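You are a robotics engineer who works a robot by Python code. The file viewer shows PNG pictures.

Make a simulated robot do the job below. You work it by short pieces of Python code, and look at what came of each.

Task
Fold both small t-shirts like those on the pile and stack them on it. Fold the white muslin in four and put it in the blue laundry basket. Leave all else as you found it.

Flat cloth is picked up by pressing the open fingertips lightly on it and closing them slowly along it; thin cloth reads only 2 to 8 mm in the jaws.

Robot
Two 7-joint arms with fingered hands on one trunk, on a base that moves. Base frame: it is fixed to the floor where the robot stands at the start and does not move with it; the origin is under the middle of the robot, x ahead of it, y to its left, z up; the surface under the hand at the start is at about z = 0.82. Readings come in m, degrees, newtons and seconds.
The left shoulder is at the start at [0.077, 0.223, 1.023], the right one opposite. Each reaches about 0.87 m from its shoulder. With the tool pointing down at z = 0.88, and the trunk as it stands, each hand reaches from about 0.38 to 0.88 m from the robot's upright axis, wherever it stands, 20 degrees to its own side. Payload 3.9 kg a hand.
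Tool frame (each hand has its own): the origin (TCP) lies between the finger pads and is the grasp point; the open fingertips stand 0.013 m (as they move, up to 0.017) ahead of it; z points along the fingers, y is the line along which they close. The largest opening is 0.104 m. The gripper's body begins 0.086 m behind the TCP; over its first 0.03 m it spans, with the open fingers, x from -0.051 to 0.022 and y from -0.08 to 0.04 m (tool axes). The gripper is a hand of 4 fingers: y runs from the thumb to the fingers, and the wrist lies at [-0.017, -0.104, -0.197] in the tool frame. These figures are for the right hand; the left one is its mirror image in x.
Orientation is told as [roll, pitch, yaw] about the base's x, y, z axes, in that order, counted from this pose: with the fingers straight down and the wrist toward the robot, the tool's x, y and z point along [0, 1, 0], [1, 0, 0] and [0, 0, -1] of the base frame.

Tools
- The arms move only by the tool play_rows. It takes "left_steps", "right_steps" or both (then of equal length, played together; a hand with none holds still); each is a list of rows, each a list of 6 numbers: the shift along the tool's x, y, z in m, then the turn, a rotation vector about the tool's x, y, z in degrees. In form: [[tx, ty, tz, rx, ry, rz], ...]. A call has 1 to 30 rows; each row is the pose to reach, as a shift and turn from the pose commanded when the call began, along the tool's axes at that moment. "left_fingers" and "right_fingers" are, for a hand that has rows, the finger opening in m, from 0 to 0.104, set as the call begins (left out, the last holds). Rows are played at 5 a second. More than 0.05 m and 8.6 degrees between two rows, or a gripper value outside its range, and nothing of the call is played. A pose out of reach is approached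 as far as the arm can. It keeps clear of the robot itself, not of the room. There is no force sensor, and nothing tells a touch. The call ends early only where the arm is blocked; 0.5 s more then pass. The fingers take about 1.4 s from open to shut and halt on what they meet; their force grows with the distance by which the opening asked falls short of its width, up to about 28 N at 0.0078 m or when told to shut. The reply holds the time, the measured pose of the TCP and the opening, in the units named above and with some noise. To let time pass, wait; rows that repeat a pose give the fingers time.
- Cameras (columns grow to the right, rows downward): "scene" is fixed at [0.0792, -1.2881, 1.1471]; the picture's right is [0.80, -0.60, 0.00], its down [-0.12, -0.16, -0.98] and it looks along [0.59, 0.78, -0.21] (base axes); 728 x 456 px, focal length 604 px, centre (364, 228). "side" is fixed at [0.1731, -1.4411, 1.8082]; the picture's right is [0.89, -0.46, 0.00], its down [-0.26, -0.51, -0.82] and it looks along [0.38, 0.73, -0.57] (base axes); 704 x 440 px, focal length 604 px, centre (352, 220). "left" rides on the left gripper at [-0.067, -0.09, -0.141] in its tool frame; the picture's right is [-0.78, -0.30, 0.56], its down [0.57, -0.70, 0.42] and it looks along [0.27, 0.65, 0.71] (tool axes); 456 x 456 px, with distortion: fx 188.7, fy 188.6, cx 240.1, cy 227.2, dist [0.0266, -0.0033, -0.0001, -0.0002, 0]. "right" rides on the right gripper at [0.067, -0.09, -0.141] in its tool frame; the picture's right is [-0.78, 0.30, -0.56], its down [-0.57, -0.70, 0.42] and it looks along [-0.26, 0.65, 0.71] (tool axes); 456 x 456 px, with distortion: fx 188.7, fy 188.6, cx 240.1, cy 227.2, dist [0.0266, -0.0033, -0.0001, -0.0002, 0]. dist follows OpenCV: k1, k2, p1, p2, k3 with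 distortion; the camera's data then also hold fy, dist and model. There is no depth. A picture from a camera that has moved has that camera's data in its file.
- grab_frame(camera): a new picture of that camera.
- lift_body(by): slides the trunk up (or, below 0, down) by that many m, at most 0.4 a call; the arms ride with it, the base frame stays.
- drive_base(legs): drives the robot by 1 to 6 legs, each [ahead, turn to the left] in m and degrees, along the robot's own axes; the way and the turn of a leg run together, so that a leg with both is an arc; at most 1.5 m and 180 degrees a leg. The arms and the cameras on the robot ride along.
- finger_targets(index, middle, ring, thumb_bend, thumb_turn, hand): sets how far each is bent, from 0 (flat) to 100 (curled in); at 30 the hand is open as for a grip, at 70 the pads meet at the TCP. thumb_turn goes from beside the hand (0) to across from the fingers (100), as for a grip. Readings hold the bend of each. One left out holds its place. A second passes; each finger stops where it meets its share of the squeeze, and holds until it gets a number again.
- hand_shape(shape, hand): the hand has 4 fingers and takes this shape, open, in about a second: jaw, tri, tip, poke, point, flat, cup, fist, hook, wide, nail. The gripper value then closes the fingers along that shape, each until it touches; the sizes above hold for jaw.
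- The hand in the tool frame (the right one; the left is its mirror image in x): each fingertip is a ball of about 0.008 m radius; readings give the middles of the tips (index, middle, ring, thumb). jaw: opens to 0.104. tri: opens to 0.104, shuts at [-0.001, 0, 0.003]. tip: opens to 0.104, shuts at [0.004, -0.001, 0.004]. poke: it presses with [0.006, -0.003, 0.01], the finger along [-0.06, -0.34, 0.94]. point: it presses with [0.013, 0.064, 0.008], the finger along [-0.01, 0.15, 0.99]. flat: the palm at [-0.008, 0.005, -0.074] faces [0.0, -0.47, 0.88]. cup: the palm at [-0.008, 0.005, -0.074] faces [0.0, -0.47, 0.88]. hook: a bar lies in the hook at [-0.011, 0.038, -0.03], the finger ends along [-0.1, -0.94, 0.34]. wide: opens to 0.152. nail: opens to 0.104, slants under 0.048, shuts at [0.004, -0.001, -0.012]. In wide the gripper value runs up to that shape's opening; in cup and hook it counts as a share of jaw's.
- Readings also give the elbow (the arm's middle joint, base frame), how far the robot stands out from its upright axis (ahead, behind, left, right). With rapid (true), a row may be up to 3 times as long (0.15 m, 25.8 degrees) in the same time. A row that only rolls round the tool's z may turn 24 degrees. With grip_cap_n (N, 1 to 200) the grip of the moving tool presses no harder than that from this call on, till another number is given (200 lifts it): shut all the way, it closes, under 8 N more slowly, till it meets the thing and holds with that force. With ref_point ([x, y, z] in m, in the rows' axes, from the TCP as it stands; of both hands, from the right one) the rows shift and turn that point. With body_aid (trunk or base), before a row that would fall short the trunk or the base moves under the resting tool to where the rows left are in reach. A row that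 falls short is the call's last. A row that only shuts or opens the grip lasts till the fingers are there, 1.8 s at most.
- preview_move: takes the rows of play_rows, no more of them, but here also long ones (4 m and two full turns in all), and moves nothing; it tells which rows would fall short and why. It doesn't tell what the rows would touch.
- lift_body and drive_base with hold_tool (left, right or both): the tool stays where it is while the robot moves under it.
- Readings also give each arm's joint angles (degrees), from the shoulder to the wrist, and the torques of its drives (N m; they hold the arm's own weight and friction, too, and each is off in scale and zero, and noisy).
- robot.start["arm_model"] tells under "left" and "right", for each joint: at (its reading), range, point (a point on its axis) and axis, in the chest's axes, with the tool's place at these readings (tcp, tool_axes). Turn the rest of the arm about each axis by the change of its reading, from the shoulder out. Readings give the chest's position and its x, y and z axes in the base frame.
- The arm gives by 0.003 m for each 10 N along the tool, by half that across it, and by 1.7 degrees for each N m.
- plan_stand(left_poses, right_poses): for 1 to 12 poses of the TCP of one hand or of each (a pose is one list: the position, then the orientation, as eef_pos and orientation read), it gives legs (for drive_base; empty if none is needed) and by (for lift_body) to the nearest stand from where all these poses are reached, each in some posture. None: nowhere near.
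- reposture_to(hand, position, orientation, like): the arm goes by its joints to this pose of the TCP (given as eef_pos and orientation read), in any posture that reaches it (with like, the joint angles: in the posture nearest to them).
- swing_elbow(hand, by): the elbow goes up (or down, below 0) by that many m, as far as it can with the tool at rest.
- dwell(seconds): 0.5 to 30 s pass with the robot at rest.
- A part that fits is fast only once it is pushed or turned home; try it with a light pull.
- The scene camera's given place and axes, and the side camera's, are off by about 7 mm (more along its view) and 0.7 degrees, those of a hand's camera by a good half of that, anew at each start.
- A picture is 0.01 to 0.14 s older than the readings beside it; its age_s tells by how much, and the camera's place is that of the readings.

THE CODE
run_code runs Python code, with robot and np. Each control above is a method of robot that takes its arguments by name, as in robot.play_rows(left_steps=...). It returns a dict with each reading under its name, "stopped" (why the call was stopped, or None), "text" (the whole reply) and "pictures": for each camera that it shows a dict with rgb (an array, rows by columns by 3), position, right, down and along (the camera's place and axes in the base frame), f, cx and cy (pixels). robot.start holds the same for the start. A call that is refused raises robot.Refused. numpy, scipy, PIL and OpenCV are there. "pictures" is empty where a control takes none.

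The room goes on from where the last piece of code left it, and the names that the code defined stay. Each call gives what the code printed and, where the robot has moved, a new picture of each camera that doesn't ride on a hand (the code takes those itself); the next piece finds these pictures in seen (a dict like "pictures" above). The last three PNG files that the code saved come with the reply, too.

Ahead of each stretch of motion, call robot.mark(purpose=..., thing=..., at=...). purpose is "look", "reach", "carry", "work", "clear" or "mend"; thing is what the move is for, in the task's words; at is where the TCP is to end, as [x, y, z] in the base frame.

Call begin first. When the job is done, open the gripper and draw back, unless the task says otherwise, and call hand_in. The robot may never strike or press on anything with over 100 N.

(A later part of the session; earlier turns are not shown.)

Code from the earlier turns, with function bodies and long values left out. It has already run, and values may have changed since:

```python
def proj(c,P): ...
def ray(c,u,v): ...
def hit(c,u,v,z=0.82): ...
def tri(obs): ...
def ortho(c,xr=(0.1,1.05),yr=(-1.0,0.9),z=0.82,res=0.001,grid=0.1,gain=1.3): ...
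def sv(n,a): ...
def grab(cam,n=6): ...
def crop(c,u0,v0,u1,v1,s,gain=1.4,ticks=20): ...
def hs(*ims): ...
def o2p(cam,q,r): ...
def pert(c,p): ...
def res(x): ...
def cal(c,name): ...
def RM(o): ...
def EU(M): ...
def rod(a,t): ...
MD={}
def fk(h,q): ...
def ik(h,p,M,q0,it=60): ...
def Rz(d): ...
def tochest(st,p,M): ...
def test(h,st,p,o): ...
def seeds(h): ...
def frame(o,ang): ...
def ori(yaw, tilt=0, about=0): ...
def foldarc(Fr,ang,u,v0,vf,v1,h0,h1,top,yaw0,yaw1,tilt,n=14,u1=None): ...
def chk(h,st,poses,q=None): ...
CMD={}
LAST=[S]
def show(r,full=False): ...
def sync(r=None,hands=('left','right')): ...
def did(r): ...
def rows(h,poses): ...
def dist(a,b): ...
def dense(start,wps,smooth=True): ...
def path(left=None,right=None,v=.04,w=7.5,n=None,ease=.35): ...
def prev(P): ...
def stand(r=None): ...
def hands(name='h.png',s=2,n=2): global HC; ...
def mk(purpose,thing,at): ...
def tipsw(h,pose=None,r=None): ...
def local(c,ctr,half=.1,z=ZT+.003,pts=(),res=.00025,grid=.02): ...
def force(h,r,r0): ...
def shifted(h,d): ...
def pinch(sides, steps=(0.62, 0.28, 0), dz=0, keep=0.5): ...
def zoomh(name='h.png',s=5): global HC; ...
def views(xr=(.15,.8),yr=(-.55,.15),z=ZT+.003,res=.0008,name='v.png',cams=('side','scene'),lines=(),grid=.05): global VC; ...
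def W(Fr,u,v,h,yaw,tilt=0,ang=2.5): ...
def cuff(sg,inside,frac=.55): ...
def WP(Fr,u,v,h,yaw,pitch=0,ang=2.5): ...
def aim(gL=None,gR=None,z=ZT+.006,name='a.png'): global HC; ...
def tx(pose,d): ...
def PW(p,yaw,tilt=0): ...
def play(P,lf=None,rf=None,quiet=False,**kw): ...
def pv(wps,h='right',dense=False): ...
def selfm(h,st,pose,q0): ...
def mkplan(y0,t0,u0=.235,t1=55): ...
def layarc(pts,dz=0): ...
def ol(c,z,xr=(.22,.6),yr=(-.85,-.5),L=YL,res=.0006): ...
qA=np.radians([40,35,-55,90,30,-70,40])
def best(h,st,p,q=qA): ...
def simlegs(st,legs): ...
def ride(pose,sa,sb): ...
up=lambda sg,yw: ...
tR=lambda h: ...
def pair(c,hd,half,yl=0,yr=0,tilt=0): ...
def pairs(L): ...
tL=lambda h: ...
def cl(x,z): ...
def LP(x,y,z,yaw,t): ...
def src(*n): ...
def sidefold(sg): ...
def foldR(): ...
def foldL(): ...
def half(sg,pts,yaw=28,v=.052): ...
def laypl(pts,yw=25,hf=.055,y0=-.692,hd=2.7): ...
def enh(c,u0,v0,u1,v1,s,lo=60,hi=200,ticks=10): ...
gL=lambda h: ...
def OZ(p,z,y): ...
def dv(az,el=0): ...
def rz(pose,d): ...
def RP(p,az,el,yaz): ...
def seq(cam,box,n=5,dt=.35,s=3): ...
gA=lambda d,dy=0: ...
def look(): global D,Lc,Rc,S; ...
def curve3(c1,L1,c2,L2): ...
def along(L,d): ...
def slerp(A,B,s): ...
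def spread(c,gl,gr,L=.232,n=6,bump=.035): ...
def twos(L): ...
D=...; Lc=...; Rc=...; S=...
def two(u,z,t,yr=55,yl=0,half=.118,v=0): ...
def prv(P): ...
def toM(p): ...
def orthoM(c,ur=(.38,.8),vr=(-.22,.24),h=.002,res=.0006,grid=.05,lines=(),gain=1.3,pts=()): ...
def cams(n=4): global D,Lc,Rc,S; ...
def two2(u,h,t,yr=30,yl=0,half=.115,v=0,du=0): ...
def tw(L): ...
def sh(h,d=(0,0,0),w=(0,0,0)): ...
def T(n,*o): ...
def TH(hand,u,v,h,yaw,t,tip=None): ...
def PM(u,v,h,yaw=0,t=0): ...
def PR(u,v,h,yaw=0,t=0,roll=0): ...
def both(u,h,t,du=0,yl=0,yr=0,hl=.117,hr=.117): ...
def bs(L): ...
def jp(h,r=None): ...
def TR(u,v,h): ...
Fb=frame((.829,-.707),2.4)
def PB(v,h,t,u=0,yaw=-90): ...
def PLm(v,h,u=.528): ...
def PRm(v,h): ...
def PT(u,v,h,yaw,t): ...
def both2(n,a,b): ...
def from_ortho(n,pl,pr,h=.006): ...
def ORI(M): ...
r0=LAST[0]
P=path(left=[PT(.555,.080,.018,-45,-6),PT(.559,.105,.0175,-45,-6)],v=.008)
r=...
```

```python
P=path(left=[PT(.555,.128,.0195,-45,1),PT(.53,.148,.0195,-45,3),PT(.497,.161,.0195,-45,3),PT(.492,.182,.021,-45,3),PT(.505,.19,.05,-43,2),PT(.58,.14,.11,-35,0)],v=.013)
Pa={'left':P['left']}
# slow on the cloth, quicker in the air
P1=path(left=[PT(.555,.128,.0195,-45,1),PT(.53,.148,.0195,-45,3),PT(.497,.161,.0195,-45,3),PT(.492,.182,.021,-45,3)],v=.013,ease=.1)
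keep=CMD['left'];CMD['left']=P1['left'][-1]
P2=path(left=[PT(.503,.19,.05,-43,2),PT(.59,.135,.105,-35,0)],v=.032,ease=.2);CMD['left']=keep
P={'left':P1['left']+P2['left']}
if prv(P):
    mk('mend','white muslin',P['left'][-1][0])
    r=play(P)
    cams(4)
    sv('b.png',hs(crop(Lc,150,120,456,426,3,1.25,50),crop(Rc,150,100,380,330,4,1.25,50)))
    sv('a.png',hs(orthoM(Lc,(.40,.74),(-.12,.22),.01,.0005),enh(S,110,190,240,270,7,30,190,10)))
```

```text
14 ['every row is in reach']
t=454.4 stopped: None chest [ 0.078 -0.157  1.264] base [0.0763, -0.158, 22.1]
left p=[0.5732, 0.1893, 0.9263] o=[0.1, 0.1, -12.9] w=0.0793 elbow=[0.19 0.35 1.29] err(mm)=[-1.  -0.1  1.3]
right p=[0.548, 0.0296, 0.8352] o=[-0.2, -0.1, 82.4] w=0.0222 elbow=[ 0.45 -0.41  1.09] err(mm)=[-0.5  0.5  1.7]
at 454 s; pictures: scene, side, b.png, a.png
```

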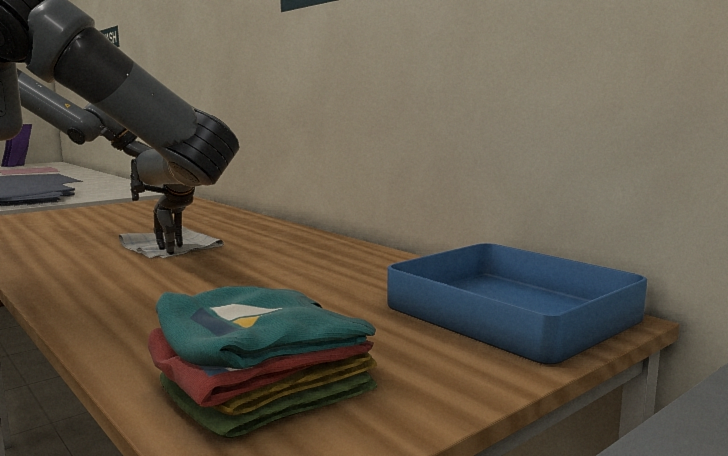

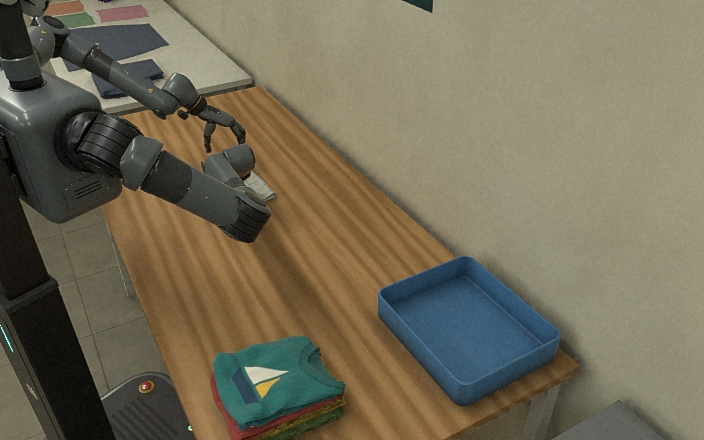

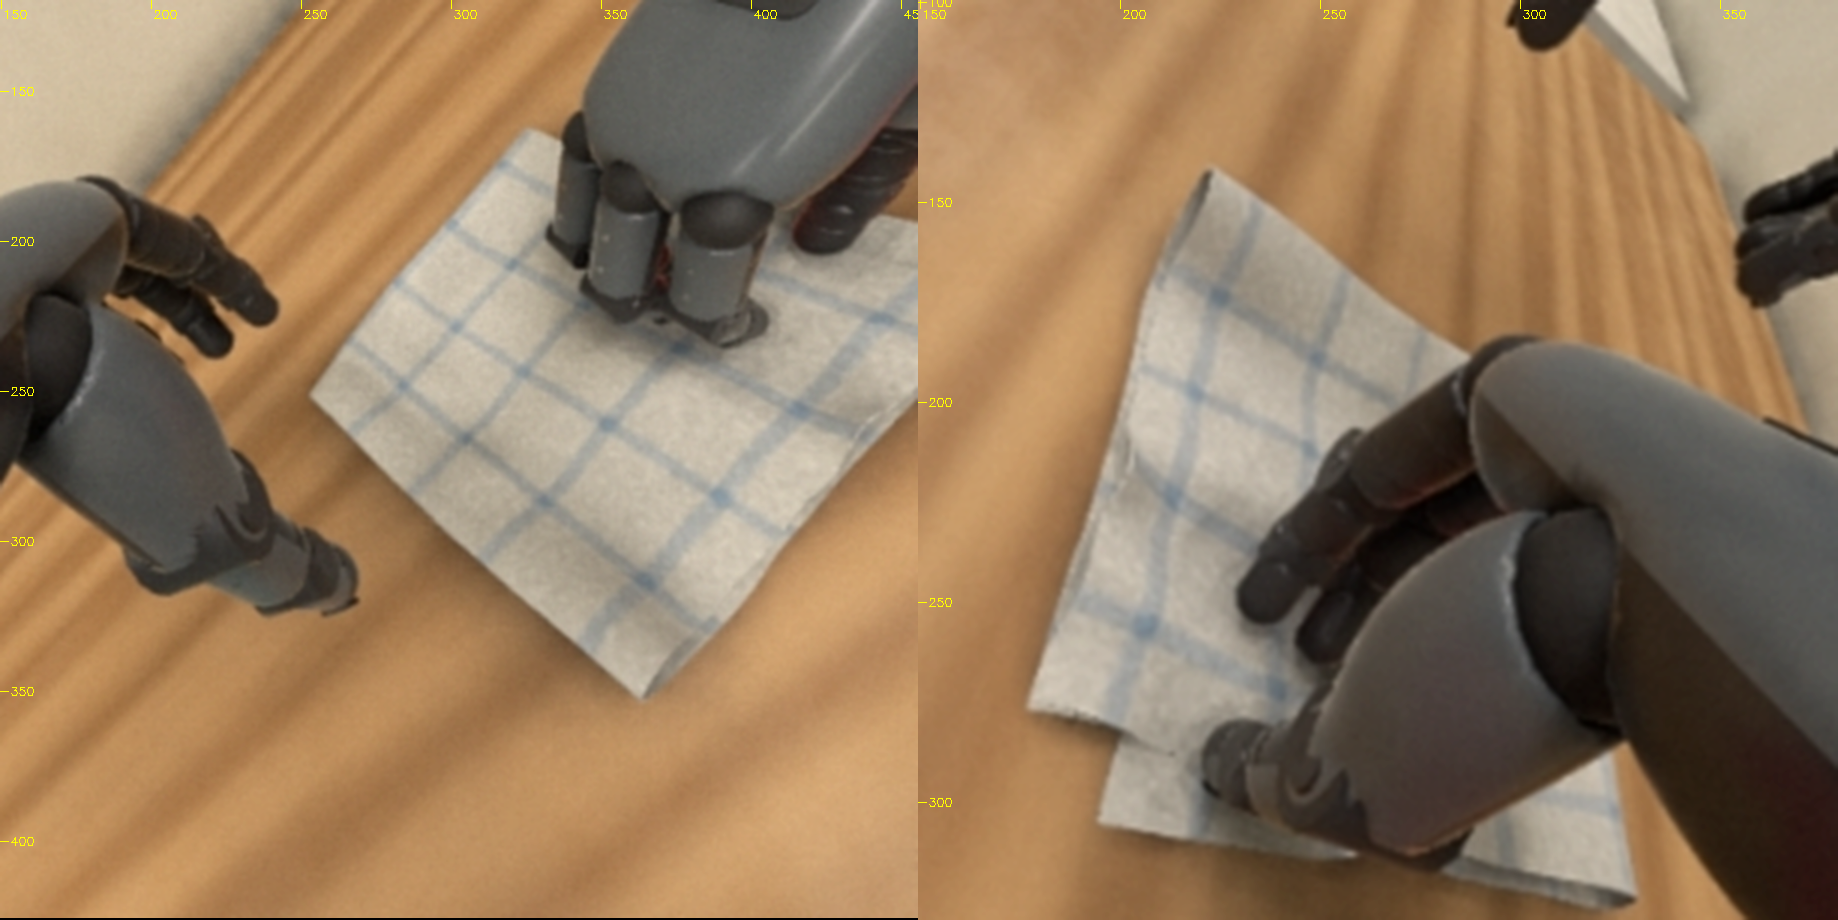

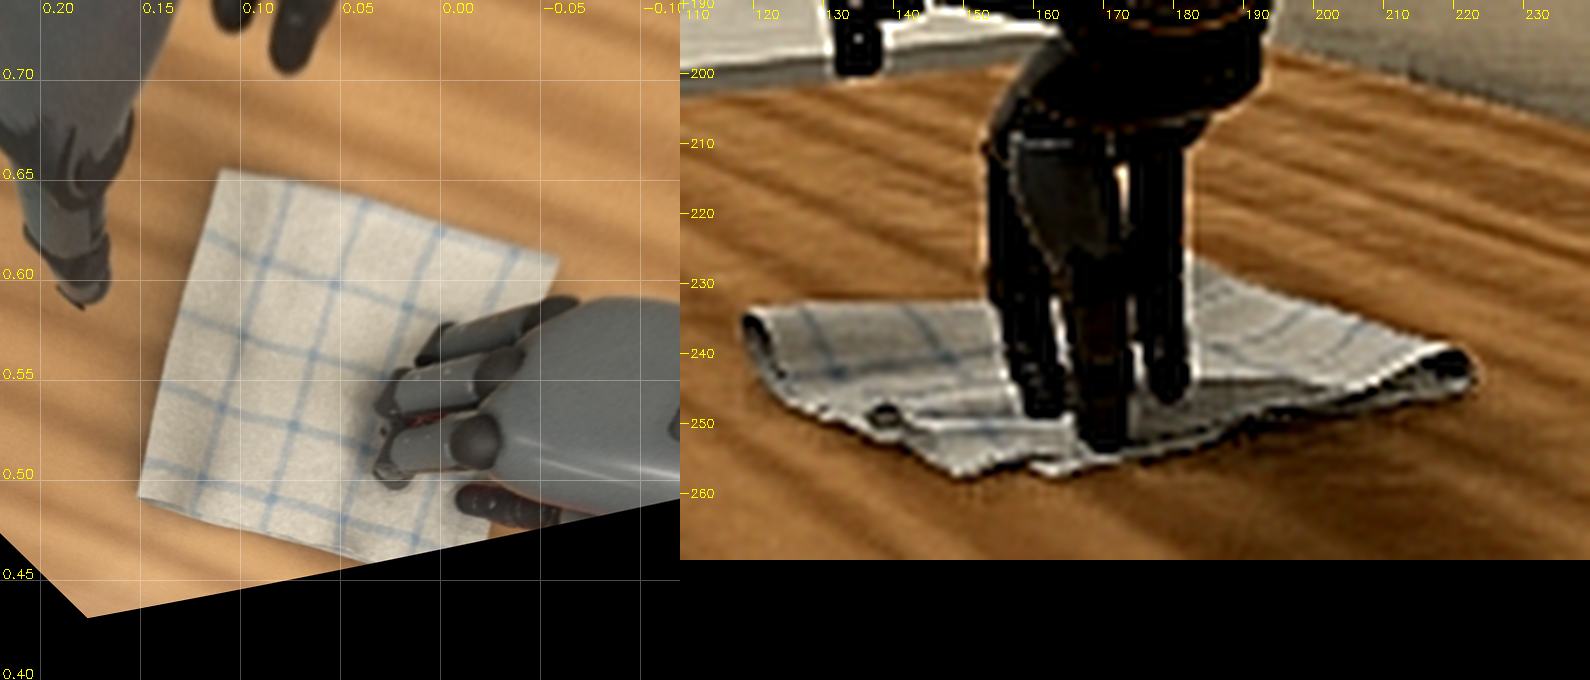

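```python
sv('c.png',hs(enh(S,560,280,728,456,4,0,160,20),enh(D,0,240,260,440,4,0,160,20)))
sv('d.png',enh(D,440,330,620,440,6,0,160,20))
print('corner',hit(S,678,324,.82),hit(D,579,366,.82))
print('left corners',hit(D,258,85,.82),hit(D,105,117,.82))
print('left leg foot',hit(D,131,297,0))
for z in (.1,.2,.3): print(z,[np.round(hit(D,u,v,z),3) for u,v in[(140,371),(170,382),(190,415),(198,438),(110,385)]])
```

```text
corner [ 0.99439354 -0.89230366  0.82      ] [ 0.99702173 -0.89367612  0.82      ]
left corners [0.92163268 0.8532621  0.82      ] [0.30564677 0.83029983 0.82      ]
left leg foot [ 2.19347036e-01  7.66165872e-01 -2.22044605e-16]
0.1 [array([0.168, 0.224, 0.1  ]), array([0.253, 0.123, 0.1  ]), array([ 0.279, -0.048,  0.1  ]), array([ 0.278, -0.148,  0.1  ]), array([0.061, 0.208, 0.1  ])]
0.2 [array([0.169, 0.126, 0.2  ]), array([0.248, 0.032, 0.2  ]), array([ 0.273, -0.13 ,  0.2  ]), array([ 0.272, -0.224,  0.2  ]), array([0.068, 0.112, 0.2  ])]
0.3 [array([0.169, 0.029, 0.3  ]), array([ 0.243, -0.06 ,  0.3  ]), array([ 0.266, -0.211,  0.3  ]), array([ 0.266, -0.3  ,  0.3  ]), array([0.074, 0.015, 0.3  ])]
at 454 s; pictures: c.png, d.png
```

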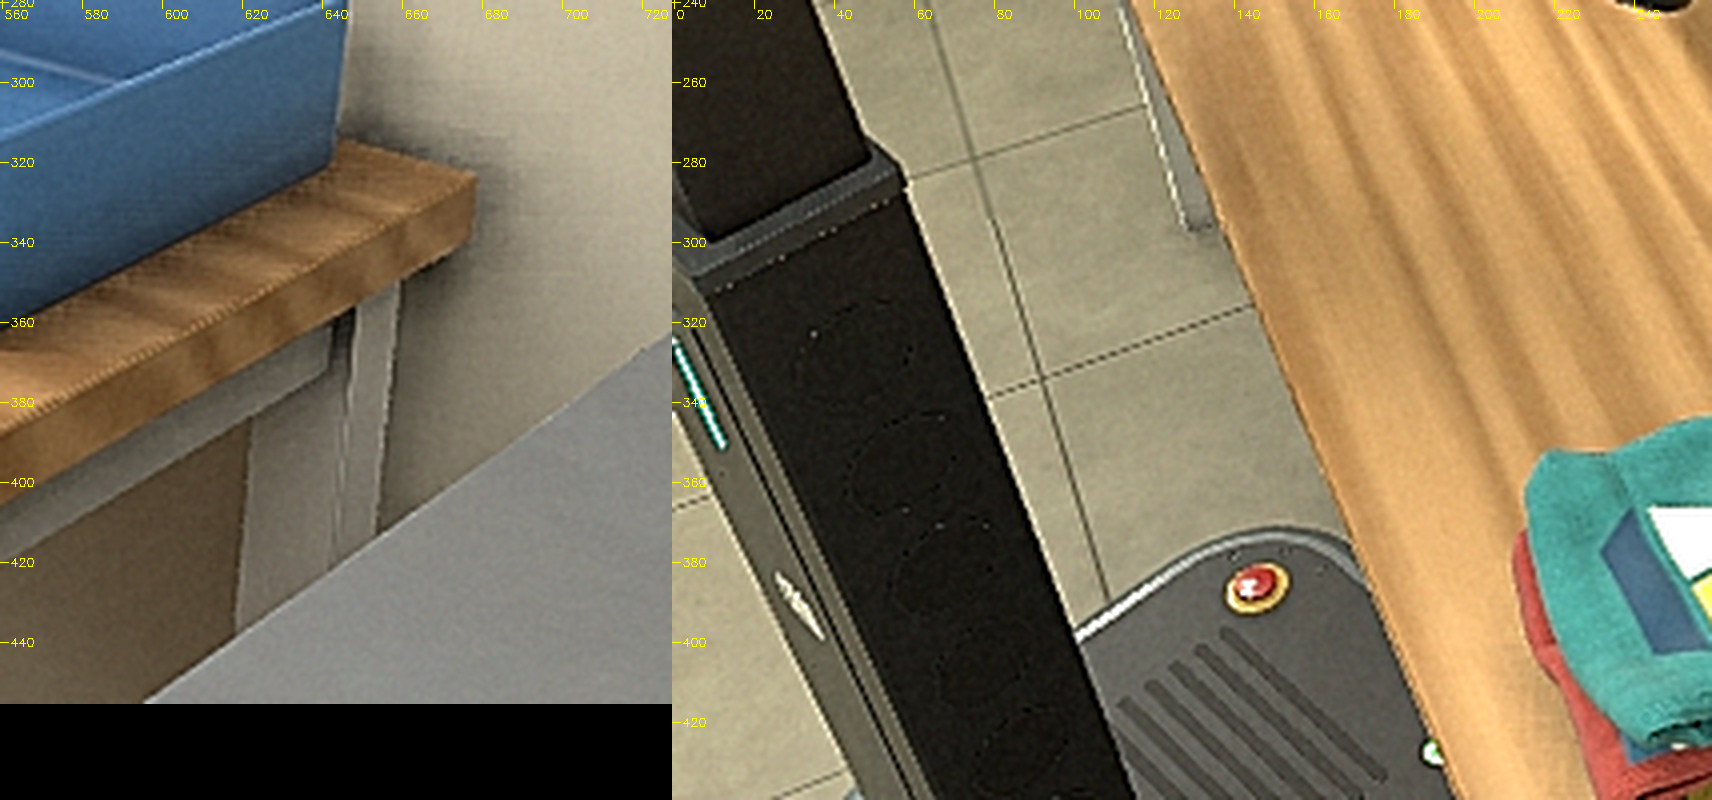

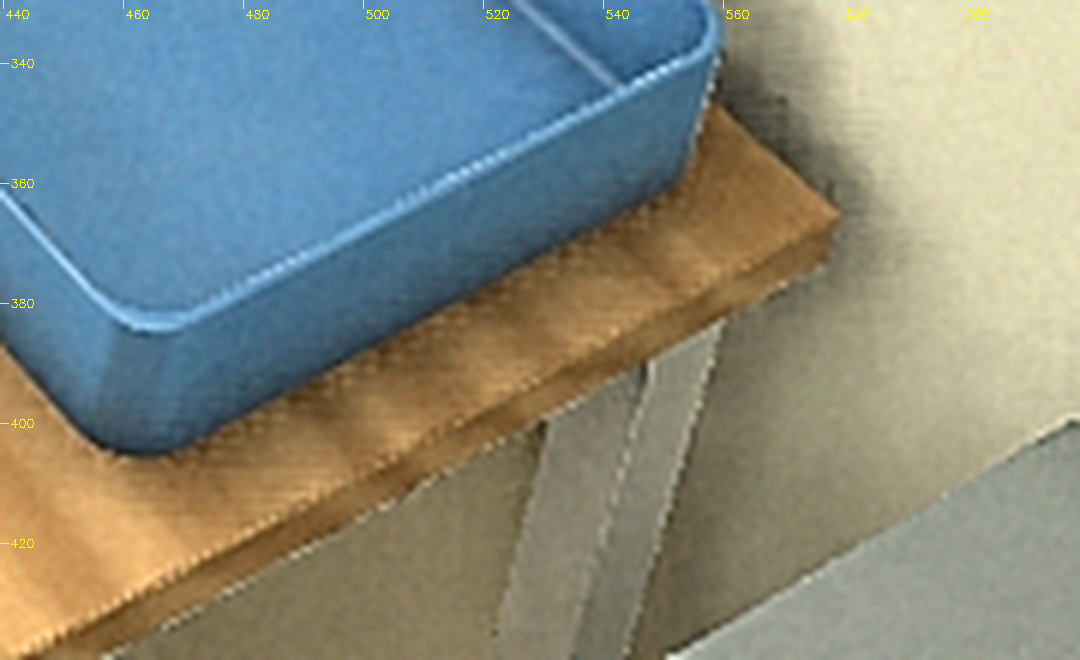

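```python
print(qA if 'qA' in globals() else None)
print({h:MD[h]['range'] for h in MD} if 'range' in MD['left'] else MD['left'].keys())
qL=np.radians(LAST[0]['left_joint angles']);print(LAST[0]['left_joint angles'],LAST[0]['left_elbow'],np.round(MD['left']['at'],2))
def layposes(vb,hd=2.4,tend=-15,half=.057,y=21):
    out=[]
    for u,h,t in[(-.16,.30,-20),(-.11,.24,-20),(-.105,.175,-20),(-.05,.12,-20),(0,.06,-18),(.04,.016,tend),(.07,.018,tend)]:
        out.append(pair(Fb(u,vb,h),hd,half,-y,y,t))
    return out
print(Fb(0,0,0))
for z in(1.264,1.2,1.15):
  for st in[(.12,-.54,-5,z),(.12,-.54,-12,z)]:
    L=layposes(.025)
    print(st,chk('left',st,[a for a,b in L],np.radians([34,49,-51,112,34,-61,40])),'|',chk('right',st,[b for a,b in L],np.radians([34,49,-51,112,34,-61,40])))
```

```text
[ 0.6981317   0.61086524 -0.95993109  1.57079633  0.52359878 -1.22173048
  0.6981317 ]
dict_keys(['at', 'rg', 'pt', 'ax', 'tcp', 'R'])
[76.7, 66.8, -103.1, 109.5, 47.7, -26.1, 52.0] [0.1879, 0.3482, 1.2861] [ 0.34  1.3   0.32  2.22  1.32 -1.75  0.62]
[ 0.829 -0.707  0.82 ]
(0.12, -0.54, -5, 1.264) bad0 mg15/j4@6 ez1.11 | bad0 mg10/j4@0 ez1.09
(0.12, -0.54, -12, 1.264) bad0 mg17/j4@0 ez1.10 | bad1 mg16/j4@0 ez1.10
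(0.12, -0.54, -5, 1.2) bad0 mg20/j4@0 ez1.08 | bad0 mg10/j4@0 ez1.05
(0.12, -0.54, -12, 1.2) bad0 mg14/j4@0 ez1.08 | bad0 mg15/j4@0 ez1.06
(0.12, -0.54, -5, 1.15) bad0 mg20/j4@0 ez1.06 | bad0 mg11/j4@0 ez1.03
(0.12, -0.54, -12, 1.15) bad0 mg14/j4@0 ez1.06 | bad0 mg16/j4@0 ez1.04
at 454 s; pictures: none, as the robot has not moved
```

```python
def gp(E,hd,a,half,h,y=21,tl=0):
    n=np.array([np.cos(np.radians(hd)),np.sin(np.radians(hd))]);t=np.array([-n[1],n[0]])
    l=np.array(E)+a*n+half*t;r_=np.array(E)+a*n-half*t
    h=np.broadcast_to(h,2)
    return PT(l[0],l[1],h[0],hd-y,tl),PT(r_[0],r_[1],h[1],hd+y,tl)
E=(.635,.026);hdp=-14.6
gl,gr=gp(E,hdp,-.014,.057,.042,tl=2)
P=path(left=[PT(.597,.13,.10,-35,0),PT(.625,.10,.075,-35.6,1),gl],right=[PT(.507,-.005,.04,59,0),PT(.57,-.028,.062,28,1),gr],v=.03)
if prv(P):
    mk('reach','white muslin',gr[0])
    r=play(P,lf=.042,rf=.042)
    print([toM(t) for t in tipsw('left')],[toM(t) for t in tipsw('right')])
    cams(4)
    sv('b.png',hs(crop(Lc,150,120,456,426,3,1.25,50),crop(Rc,0,120,306,426,3,1.25,50)))
    tp=list(tipsw('left'))+list(tipsw('right'))
    sv('a.png',hs(orthoM(Lc,(.40,.74),(-.12,.22),.01,.0005,pts=tp),orthoM(Rc,(.40,.74),(-.12,.22),.01,.0005,pts=tp)))
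```

```text
9 ['every row is in reach']
t=457.4 stopped: None chest [ 0.078 -0.157  1.263] base [0.0763, -0.158, 22.1]
left p=[0.6355, 0.1596, 0.8621] o=[0.1, 2.2, -13.6] w=0.0424 elbow=[0.26 0.3  1.24] err(mm)=[-0.1 -0.4  0.1]
right p=[0.6508, 0.0466, 0.8626] o=[0.2, 1.9, 28.6] w=0.0400 elbow=[ 0.44 -0.34  1.06] err(mm)=[ 0.5 -0.3  0.6]
[array([0.653, 0.061, 0.037]), array([0.665, 0.076, 0.038]), array([0.678, 0.093, 0.04 ]), array([0.612, 0.101, 0.04 ])] [array([ 0.635, -0.013,  0.038]), array([ 0.638, -0.034,  0.038]), array([ 0.639, -0.054,  0.042]), array([ 0.578, -0.029,  0.04 ])]
at 457 s; pictures: scene, side, b.png, a.png
```

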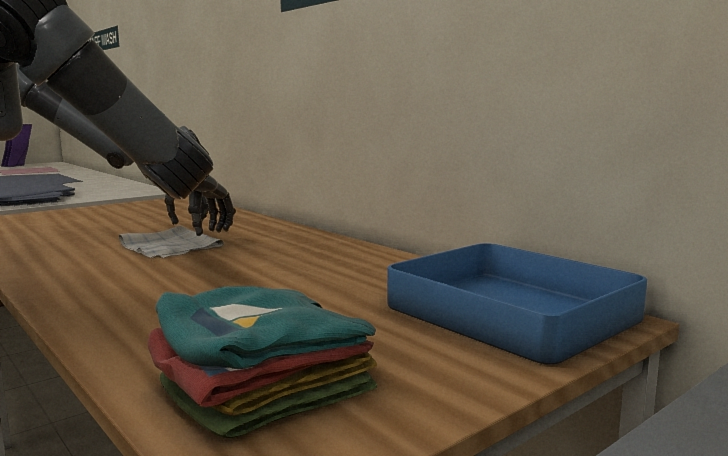

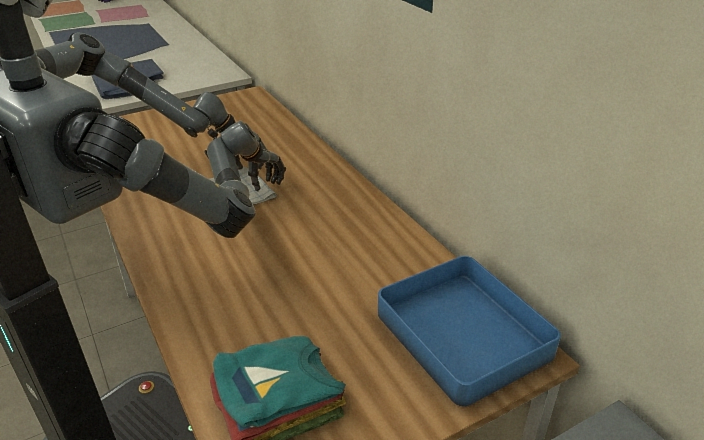

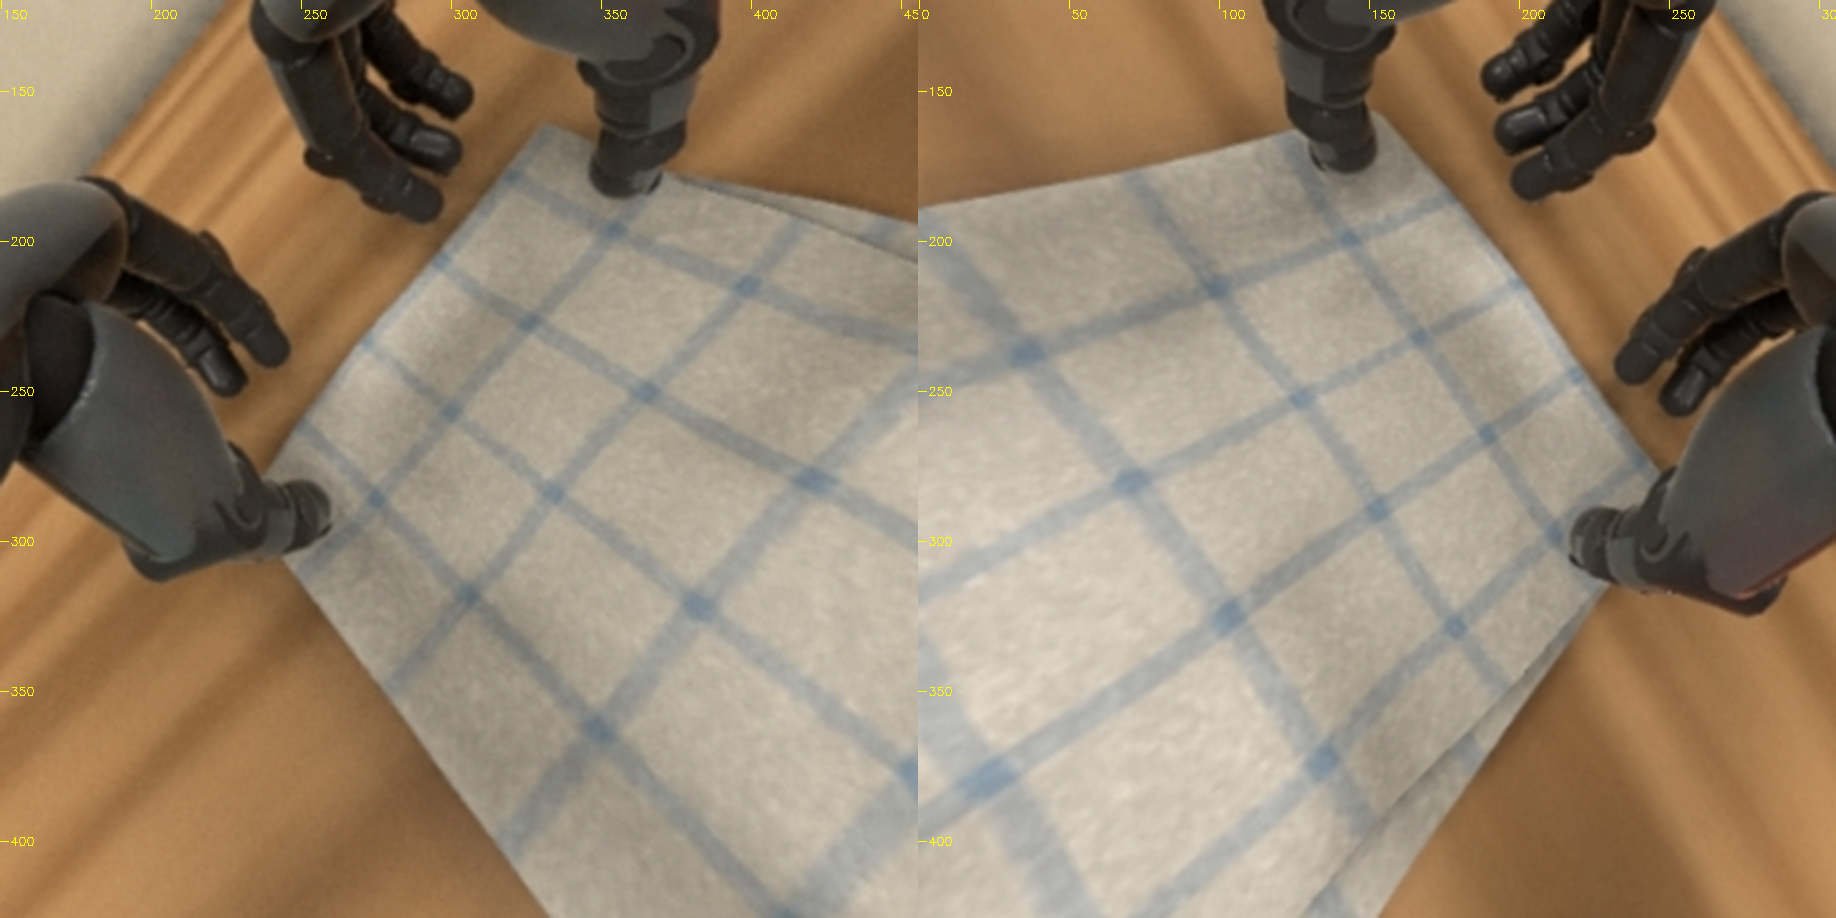

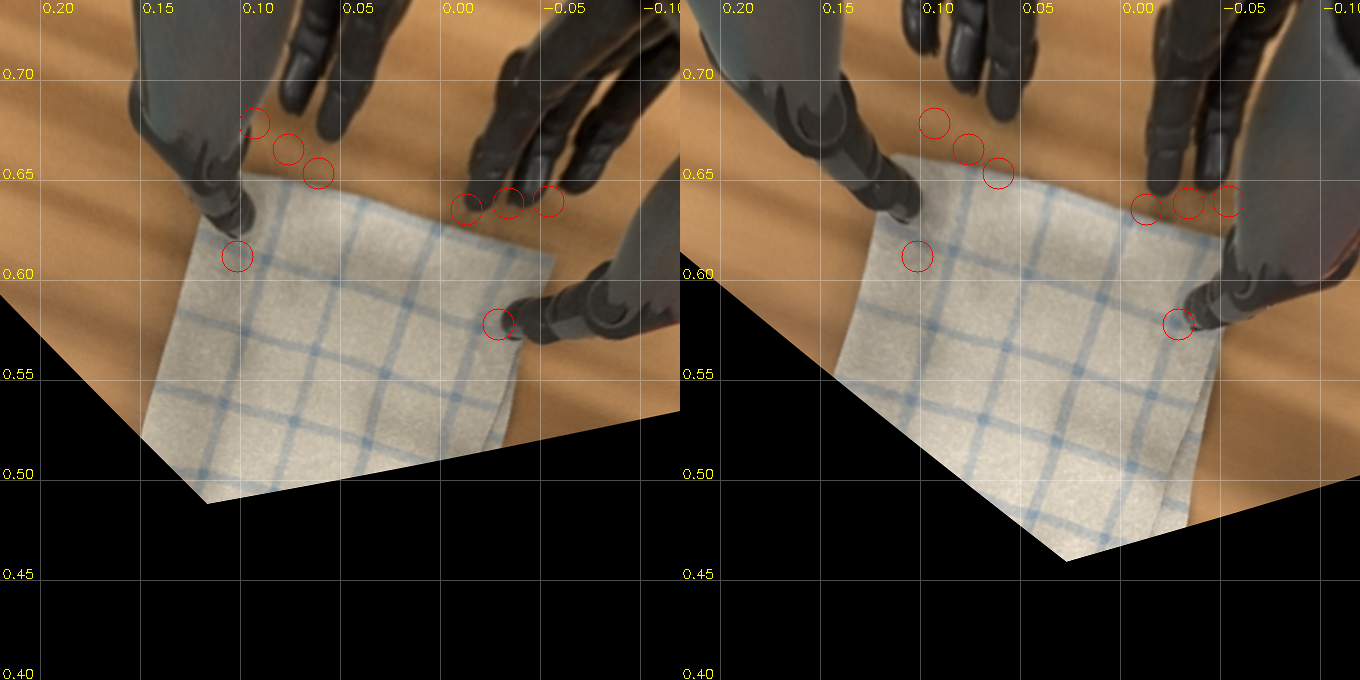

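```python
n_=np.array([np.cos(np.radians(hdp)),np.sin(np.radians(hdp))]);t_=np.array([-n_[1],n_[0]])
def ab(p): q=toM(p);d=q[:2]-np.array(E);return np.round([d@n_,d@t_,q[2]],4)
for nm,a,b in[('e1',(319,178),(241,274)),('e2',(295,205),(220,244)),('e3',(270,233),(199,213)),('e4',(248,261),(177,186)),('x1',(355,196),(213,298)),('x4',(275,285),(143,199)),
 ('Lidx',(239,234),(204,179)),('Ridx',(290,186),(238,241)),('Lth',(253,290),(141,169)),('Rth',(358,177),(225,299))]:
    p,e=tri([(Lc,*a),(Rc,*b)]);print(nm,ab(p),np.round(np.array(e)*1e3,1))
print([ab(t) for t in tipsw('left')],[ab(t) for t in tipsw('right')])
sv('c.png',enh(S,110,190,250,270,9,30,190,10))
```

```text
e1 [ 0.0136 -0.076  -0.011 ] [2.5 2.5]
e2 [ 0.01   -0.0305 -0.001 ] [2.2 2.2]
e3 [0.0101 0.013  0.003 ] [2.2 2.2]
e4 [ 0.0142  0.0564 -0.003 ] [1.7 1.7]
x1 [-0.0318 -0.0723 -0.016 ] [2.9 2.9]
x4 [-0.0345  0.053   0.005 ] [2.1 2.1]
Lidx [0.0176 0.0356 0.037 ] [2.5 2.5]
Ridx [ 0.0135 -0.0399  0.024 ] [2.4 2.4]
Lth [-0.0353  0.0642  0.039 ] [2.9 2.9]
Rth [-0.0378 -0.0729  0.019 ] [2.3 2.3]
[array([0.0086, 0.0384, 0.037 ]), array([0.0164, 0.0559, 0.038 ]), array([0.0247, 0.0757, 0.04  ]), array([-0.0412,  0.0668,  0.04  ])] [array([ 0.0098, -0.0377,  0.038 ]), array([ 0.018 , -0.0573,  0.038 ]), array([ 0.024 , -0.0764,  0.042 ]), array([-0.0413, -0.0676,  0.04  ])]
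at 457 s; pictures: c.png
```

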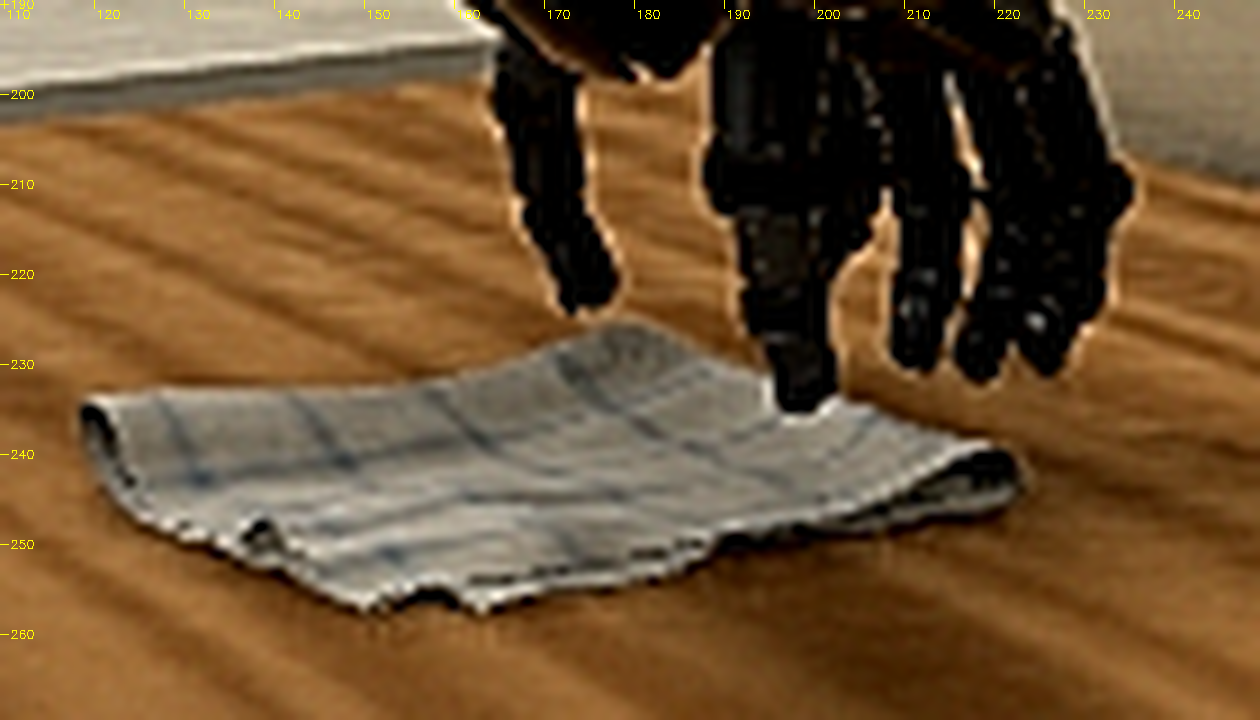

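```python
ga=gp(E,hdp,-.011,.056,(.022,.023),tl=2);gb=gp(E,hdp,-.011,.056,(.0095,.0115),tl=2)
P=path(left=[ga[0],gb[0]],right=[ga[1],gb[1]],v=.009)
r0=LAST[0]
if prv(P):
    mk('reach','white muslin',gb[1][0])
    r=play(P,lf=.047,rf=.047)
    print(force('left',r,r0),force('right',r,r0))
    print([ab(t) for t in tipsw('left')],[ab(t) for t in tipsw('right')])
    cams(4)
    sv('b.png',hs(crop(Lc,170,120,410,360,3.8,1.25,20),crop(Rc,70,120,310,360,3.8,1.25,20)))
    sv('c.png',enh(S,110,190,250,270,9,30,190,10))
```

```text
4 ['every row is in reach']
t=458.7 stopped: None chest [ 0.077 -0.158  1.263] base [0.0763, -0.158, 22.1]
left p=[0.6382, 0.1587, 0.8303] o=[0.1, 2.2, -13.6] w=0.0465 elbow=[0.27 0.29 1.22] err(mm)=[-0.5 -0.7  0.8]
right p=[0.6535, 0.0485, 0.8354] o=[0.3, 1.7, 28.6] w=0.0458 elbow=[ 0.43 -0.33  1.05] err(mm)=[0.3 0.2 3.9]
[ 1.3 -0.4 -1. ] [ 1.3 -0.7  5.7]
[array([0.0135, 0.0355, 0.005 ]), array([0.0211, 0.0541, 0.005 ]), array([0.0293, 0.0738, 0.009 ]), array([-0.0412,  0.0668,  0.009 ])] [array([ 0.0144, -0.0355,  0.01  ]), array([ 0.0226, -0.0551,  0.011 ]), array([ 0.0298, -0.0749,  0.015 ]), array([-0.0398, -0.0693,  0.013 ])]
at 459 s; pictures: scene, side, b.png, c.png
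```

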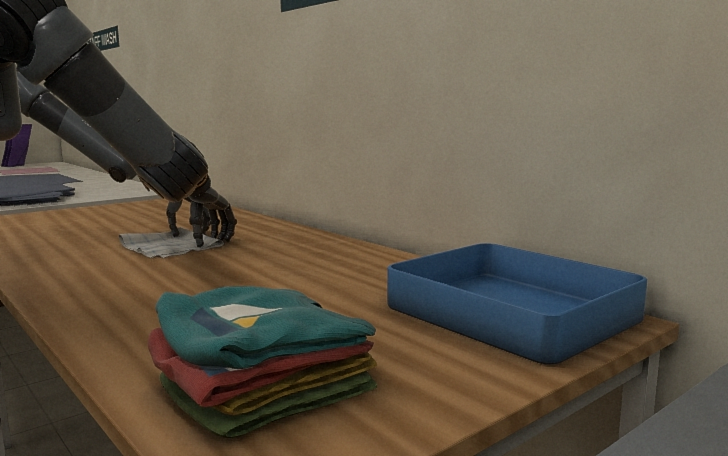

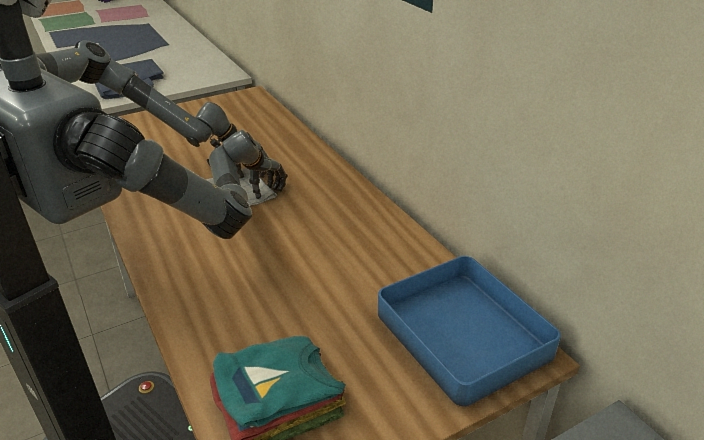

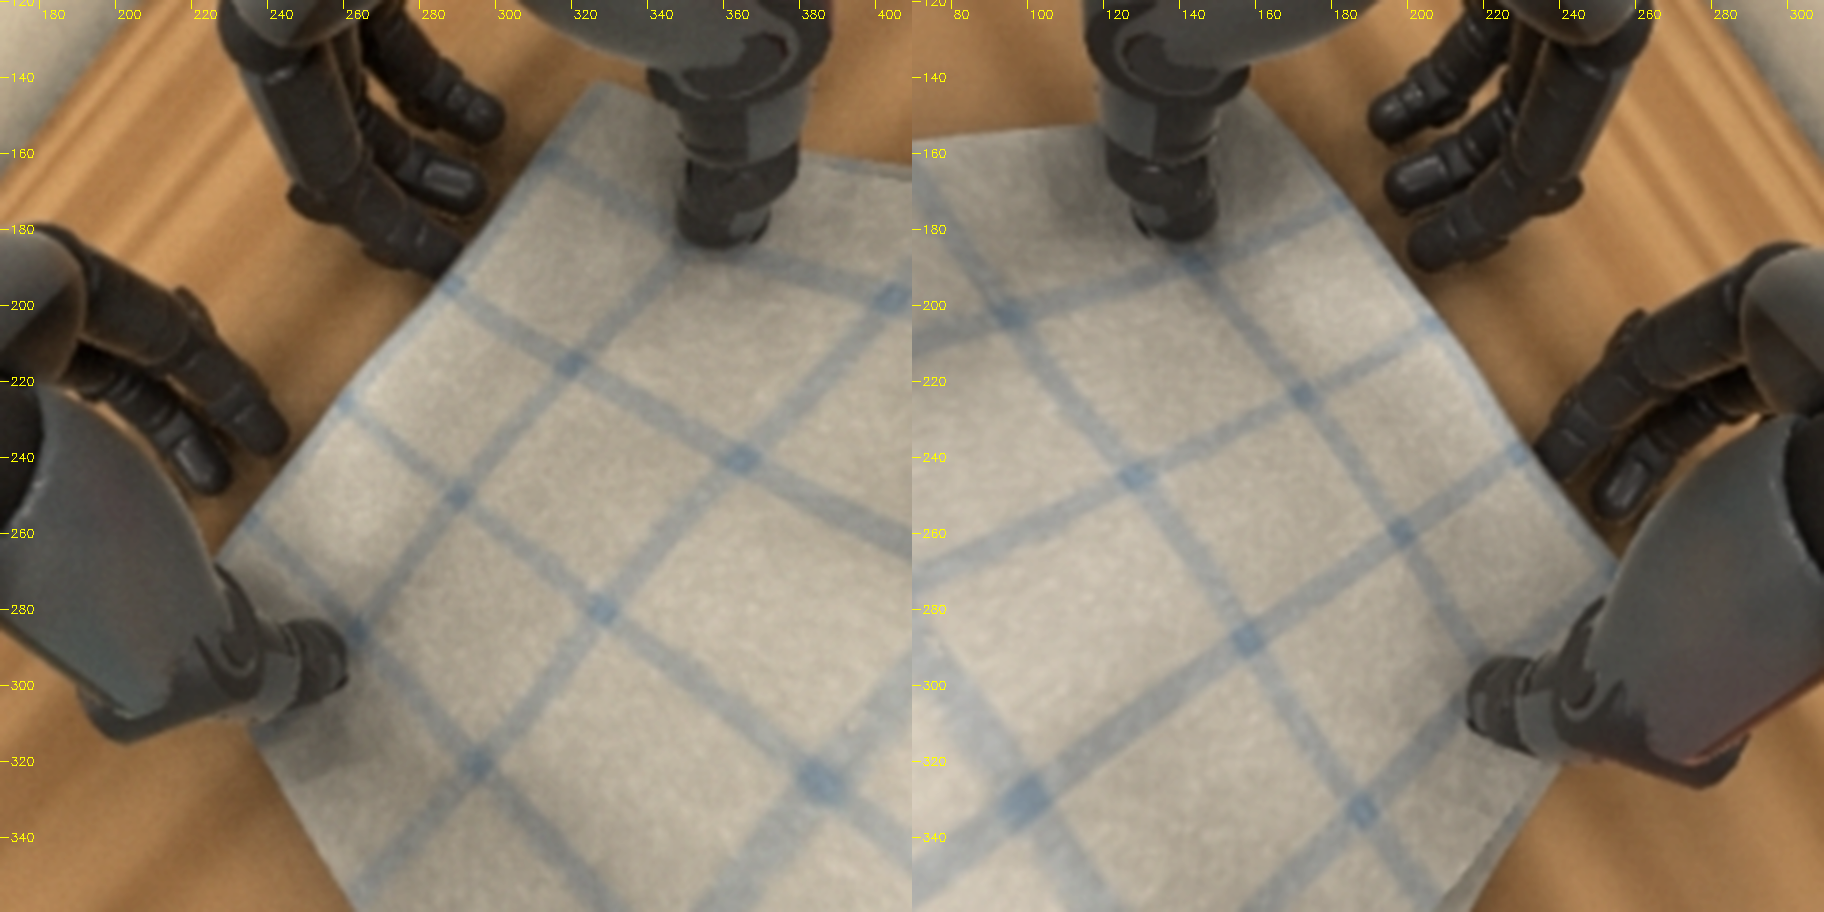

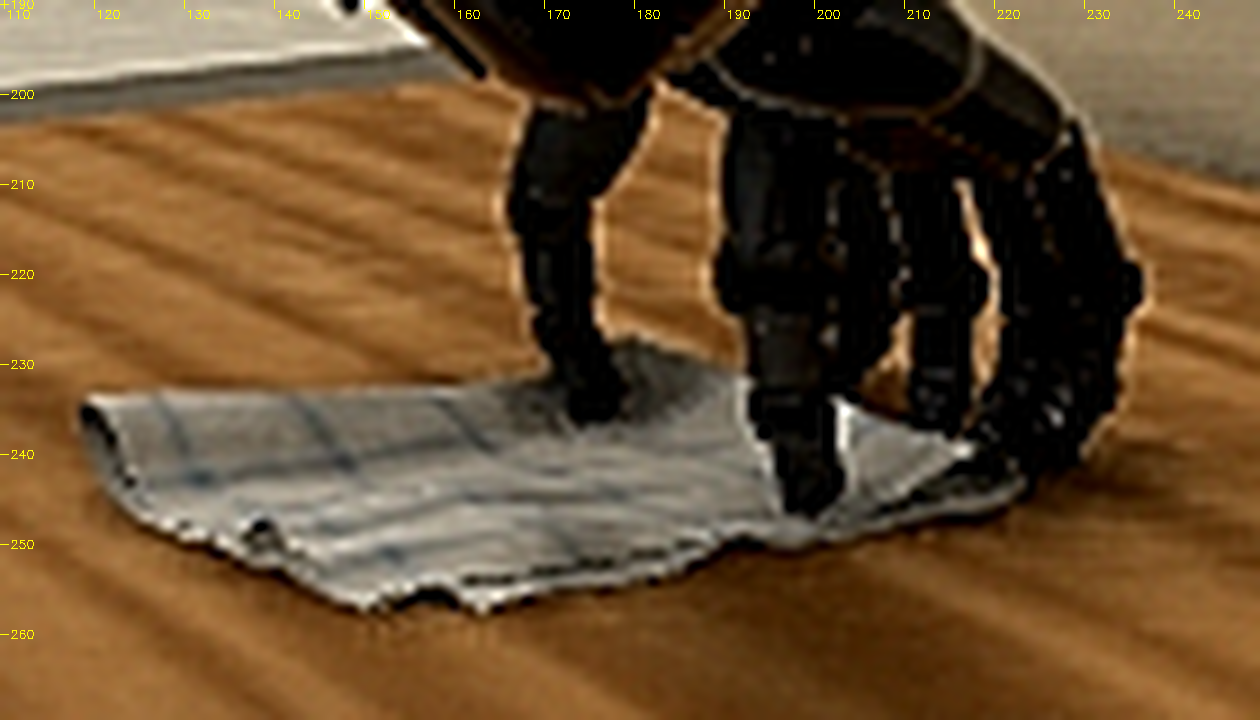

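```python
gc=gp(E,hdp,-.011,.056,(.0062,.013),tl=2)
mk('reach','white muslin',gc[1][0])
r=play(path(left=[gc[0]],right=[gc[1]],n=1))
print(force('left',r,r0),force('right',r,r0))
r=pinch({'left':(.047,-1),'right':(.047,-1)},steps=(.55,))
show(r);print(force('left',r,r0),force('right',r,r0))
print([ab(t) for t in tipsw('left')],[ab(t) for t in tipsw('right')])
cams(3)
sv('b.png',hs(crop(Lc,170,120,410,360,3.8,1.25,20),crop(Rc,70,120,310,360,3.8,1.25,20)))
sv('c.png',enh(S,110,190,250,270,9,30,190,10))
```

```text
t=459.4 stopped: None chest [ 0.077 -0.158  1.263] base [0.0763, -0.158, 22.1]
left p=[0.6381, 0.1581, 0.8286] o=[0.1, 2.2, -13.6] w=0.0472 elbow=[0.27 0.29 1.22] err(mm)=[-0.6 -1.3  2.4]
right p=[0.6533, 0.0484, 0.8357] o=[0.2, 1.6, 28.6] w=0.0475 elbow=[ 0.43 -0.33  1.05] err(mm)=[0.1 0.1 2.7]
[-1.   0.7  5.7] [ 0.2 -0.9  4.3]
t=460.3 stopped: None chest [ 0.078 -0.157  1.263] base [0.0763, -0.1579, 22.1]
left p=[0.6278, 0.1608, 0.8265] o=[0.1, 2.2, -13.5] w=0.0243 elbow=[0.26 0.3  1.22] err(mm)=[-0.6 -1.   0.3]
right p=[0.6446, 0.0439, 0.8353] o=[0.3, 1.9, 28.6] w=0.0277 elbow=[ 0.43 -0.34  1.05] err(mm)=[0.7 0.6 2.3]
[ 2.4 -1.5 -1.5] [-0.4  0.1  3.7]
[array([-0.0111,  0.0467,  0.006 ]), array([-0.0018,  0.0626,  0.005 ]), array([0.0077, 0.0816, 0.005 ]), array([-0.0224,  0.0582,  0.01  ])] [array([-0.0049, -0.0447,  0.012 ]), array([ 0.0038, -0.0621,  0.012 ]), array([ 0.0076, -0.0807,  0.015 ]), array([-0.0374, -0.0666,  0.013 ])]
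at 461 s; pictures: scene, side, b.png, c.png
```

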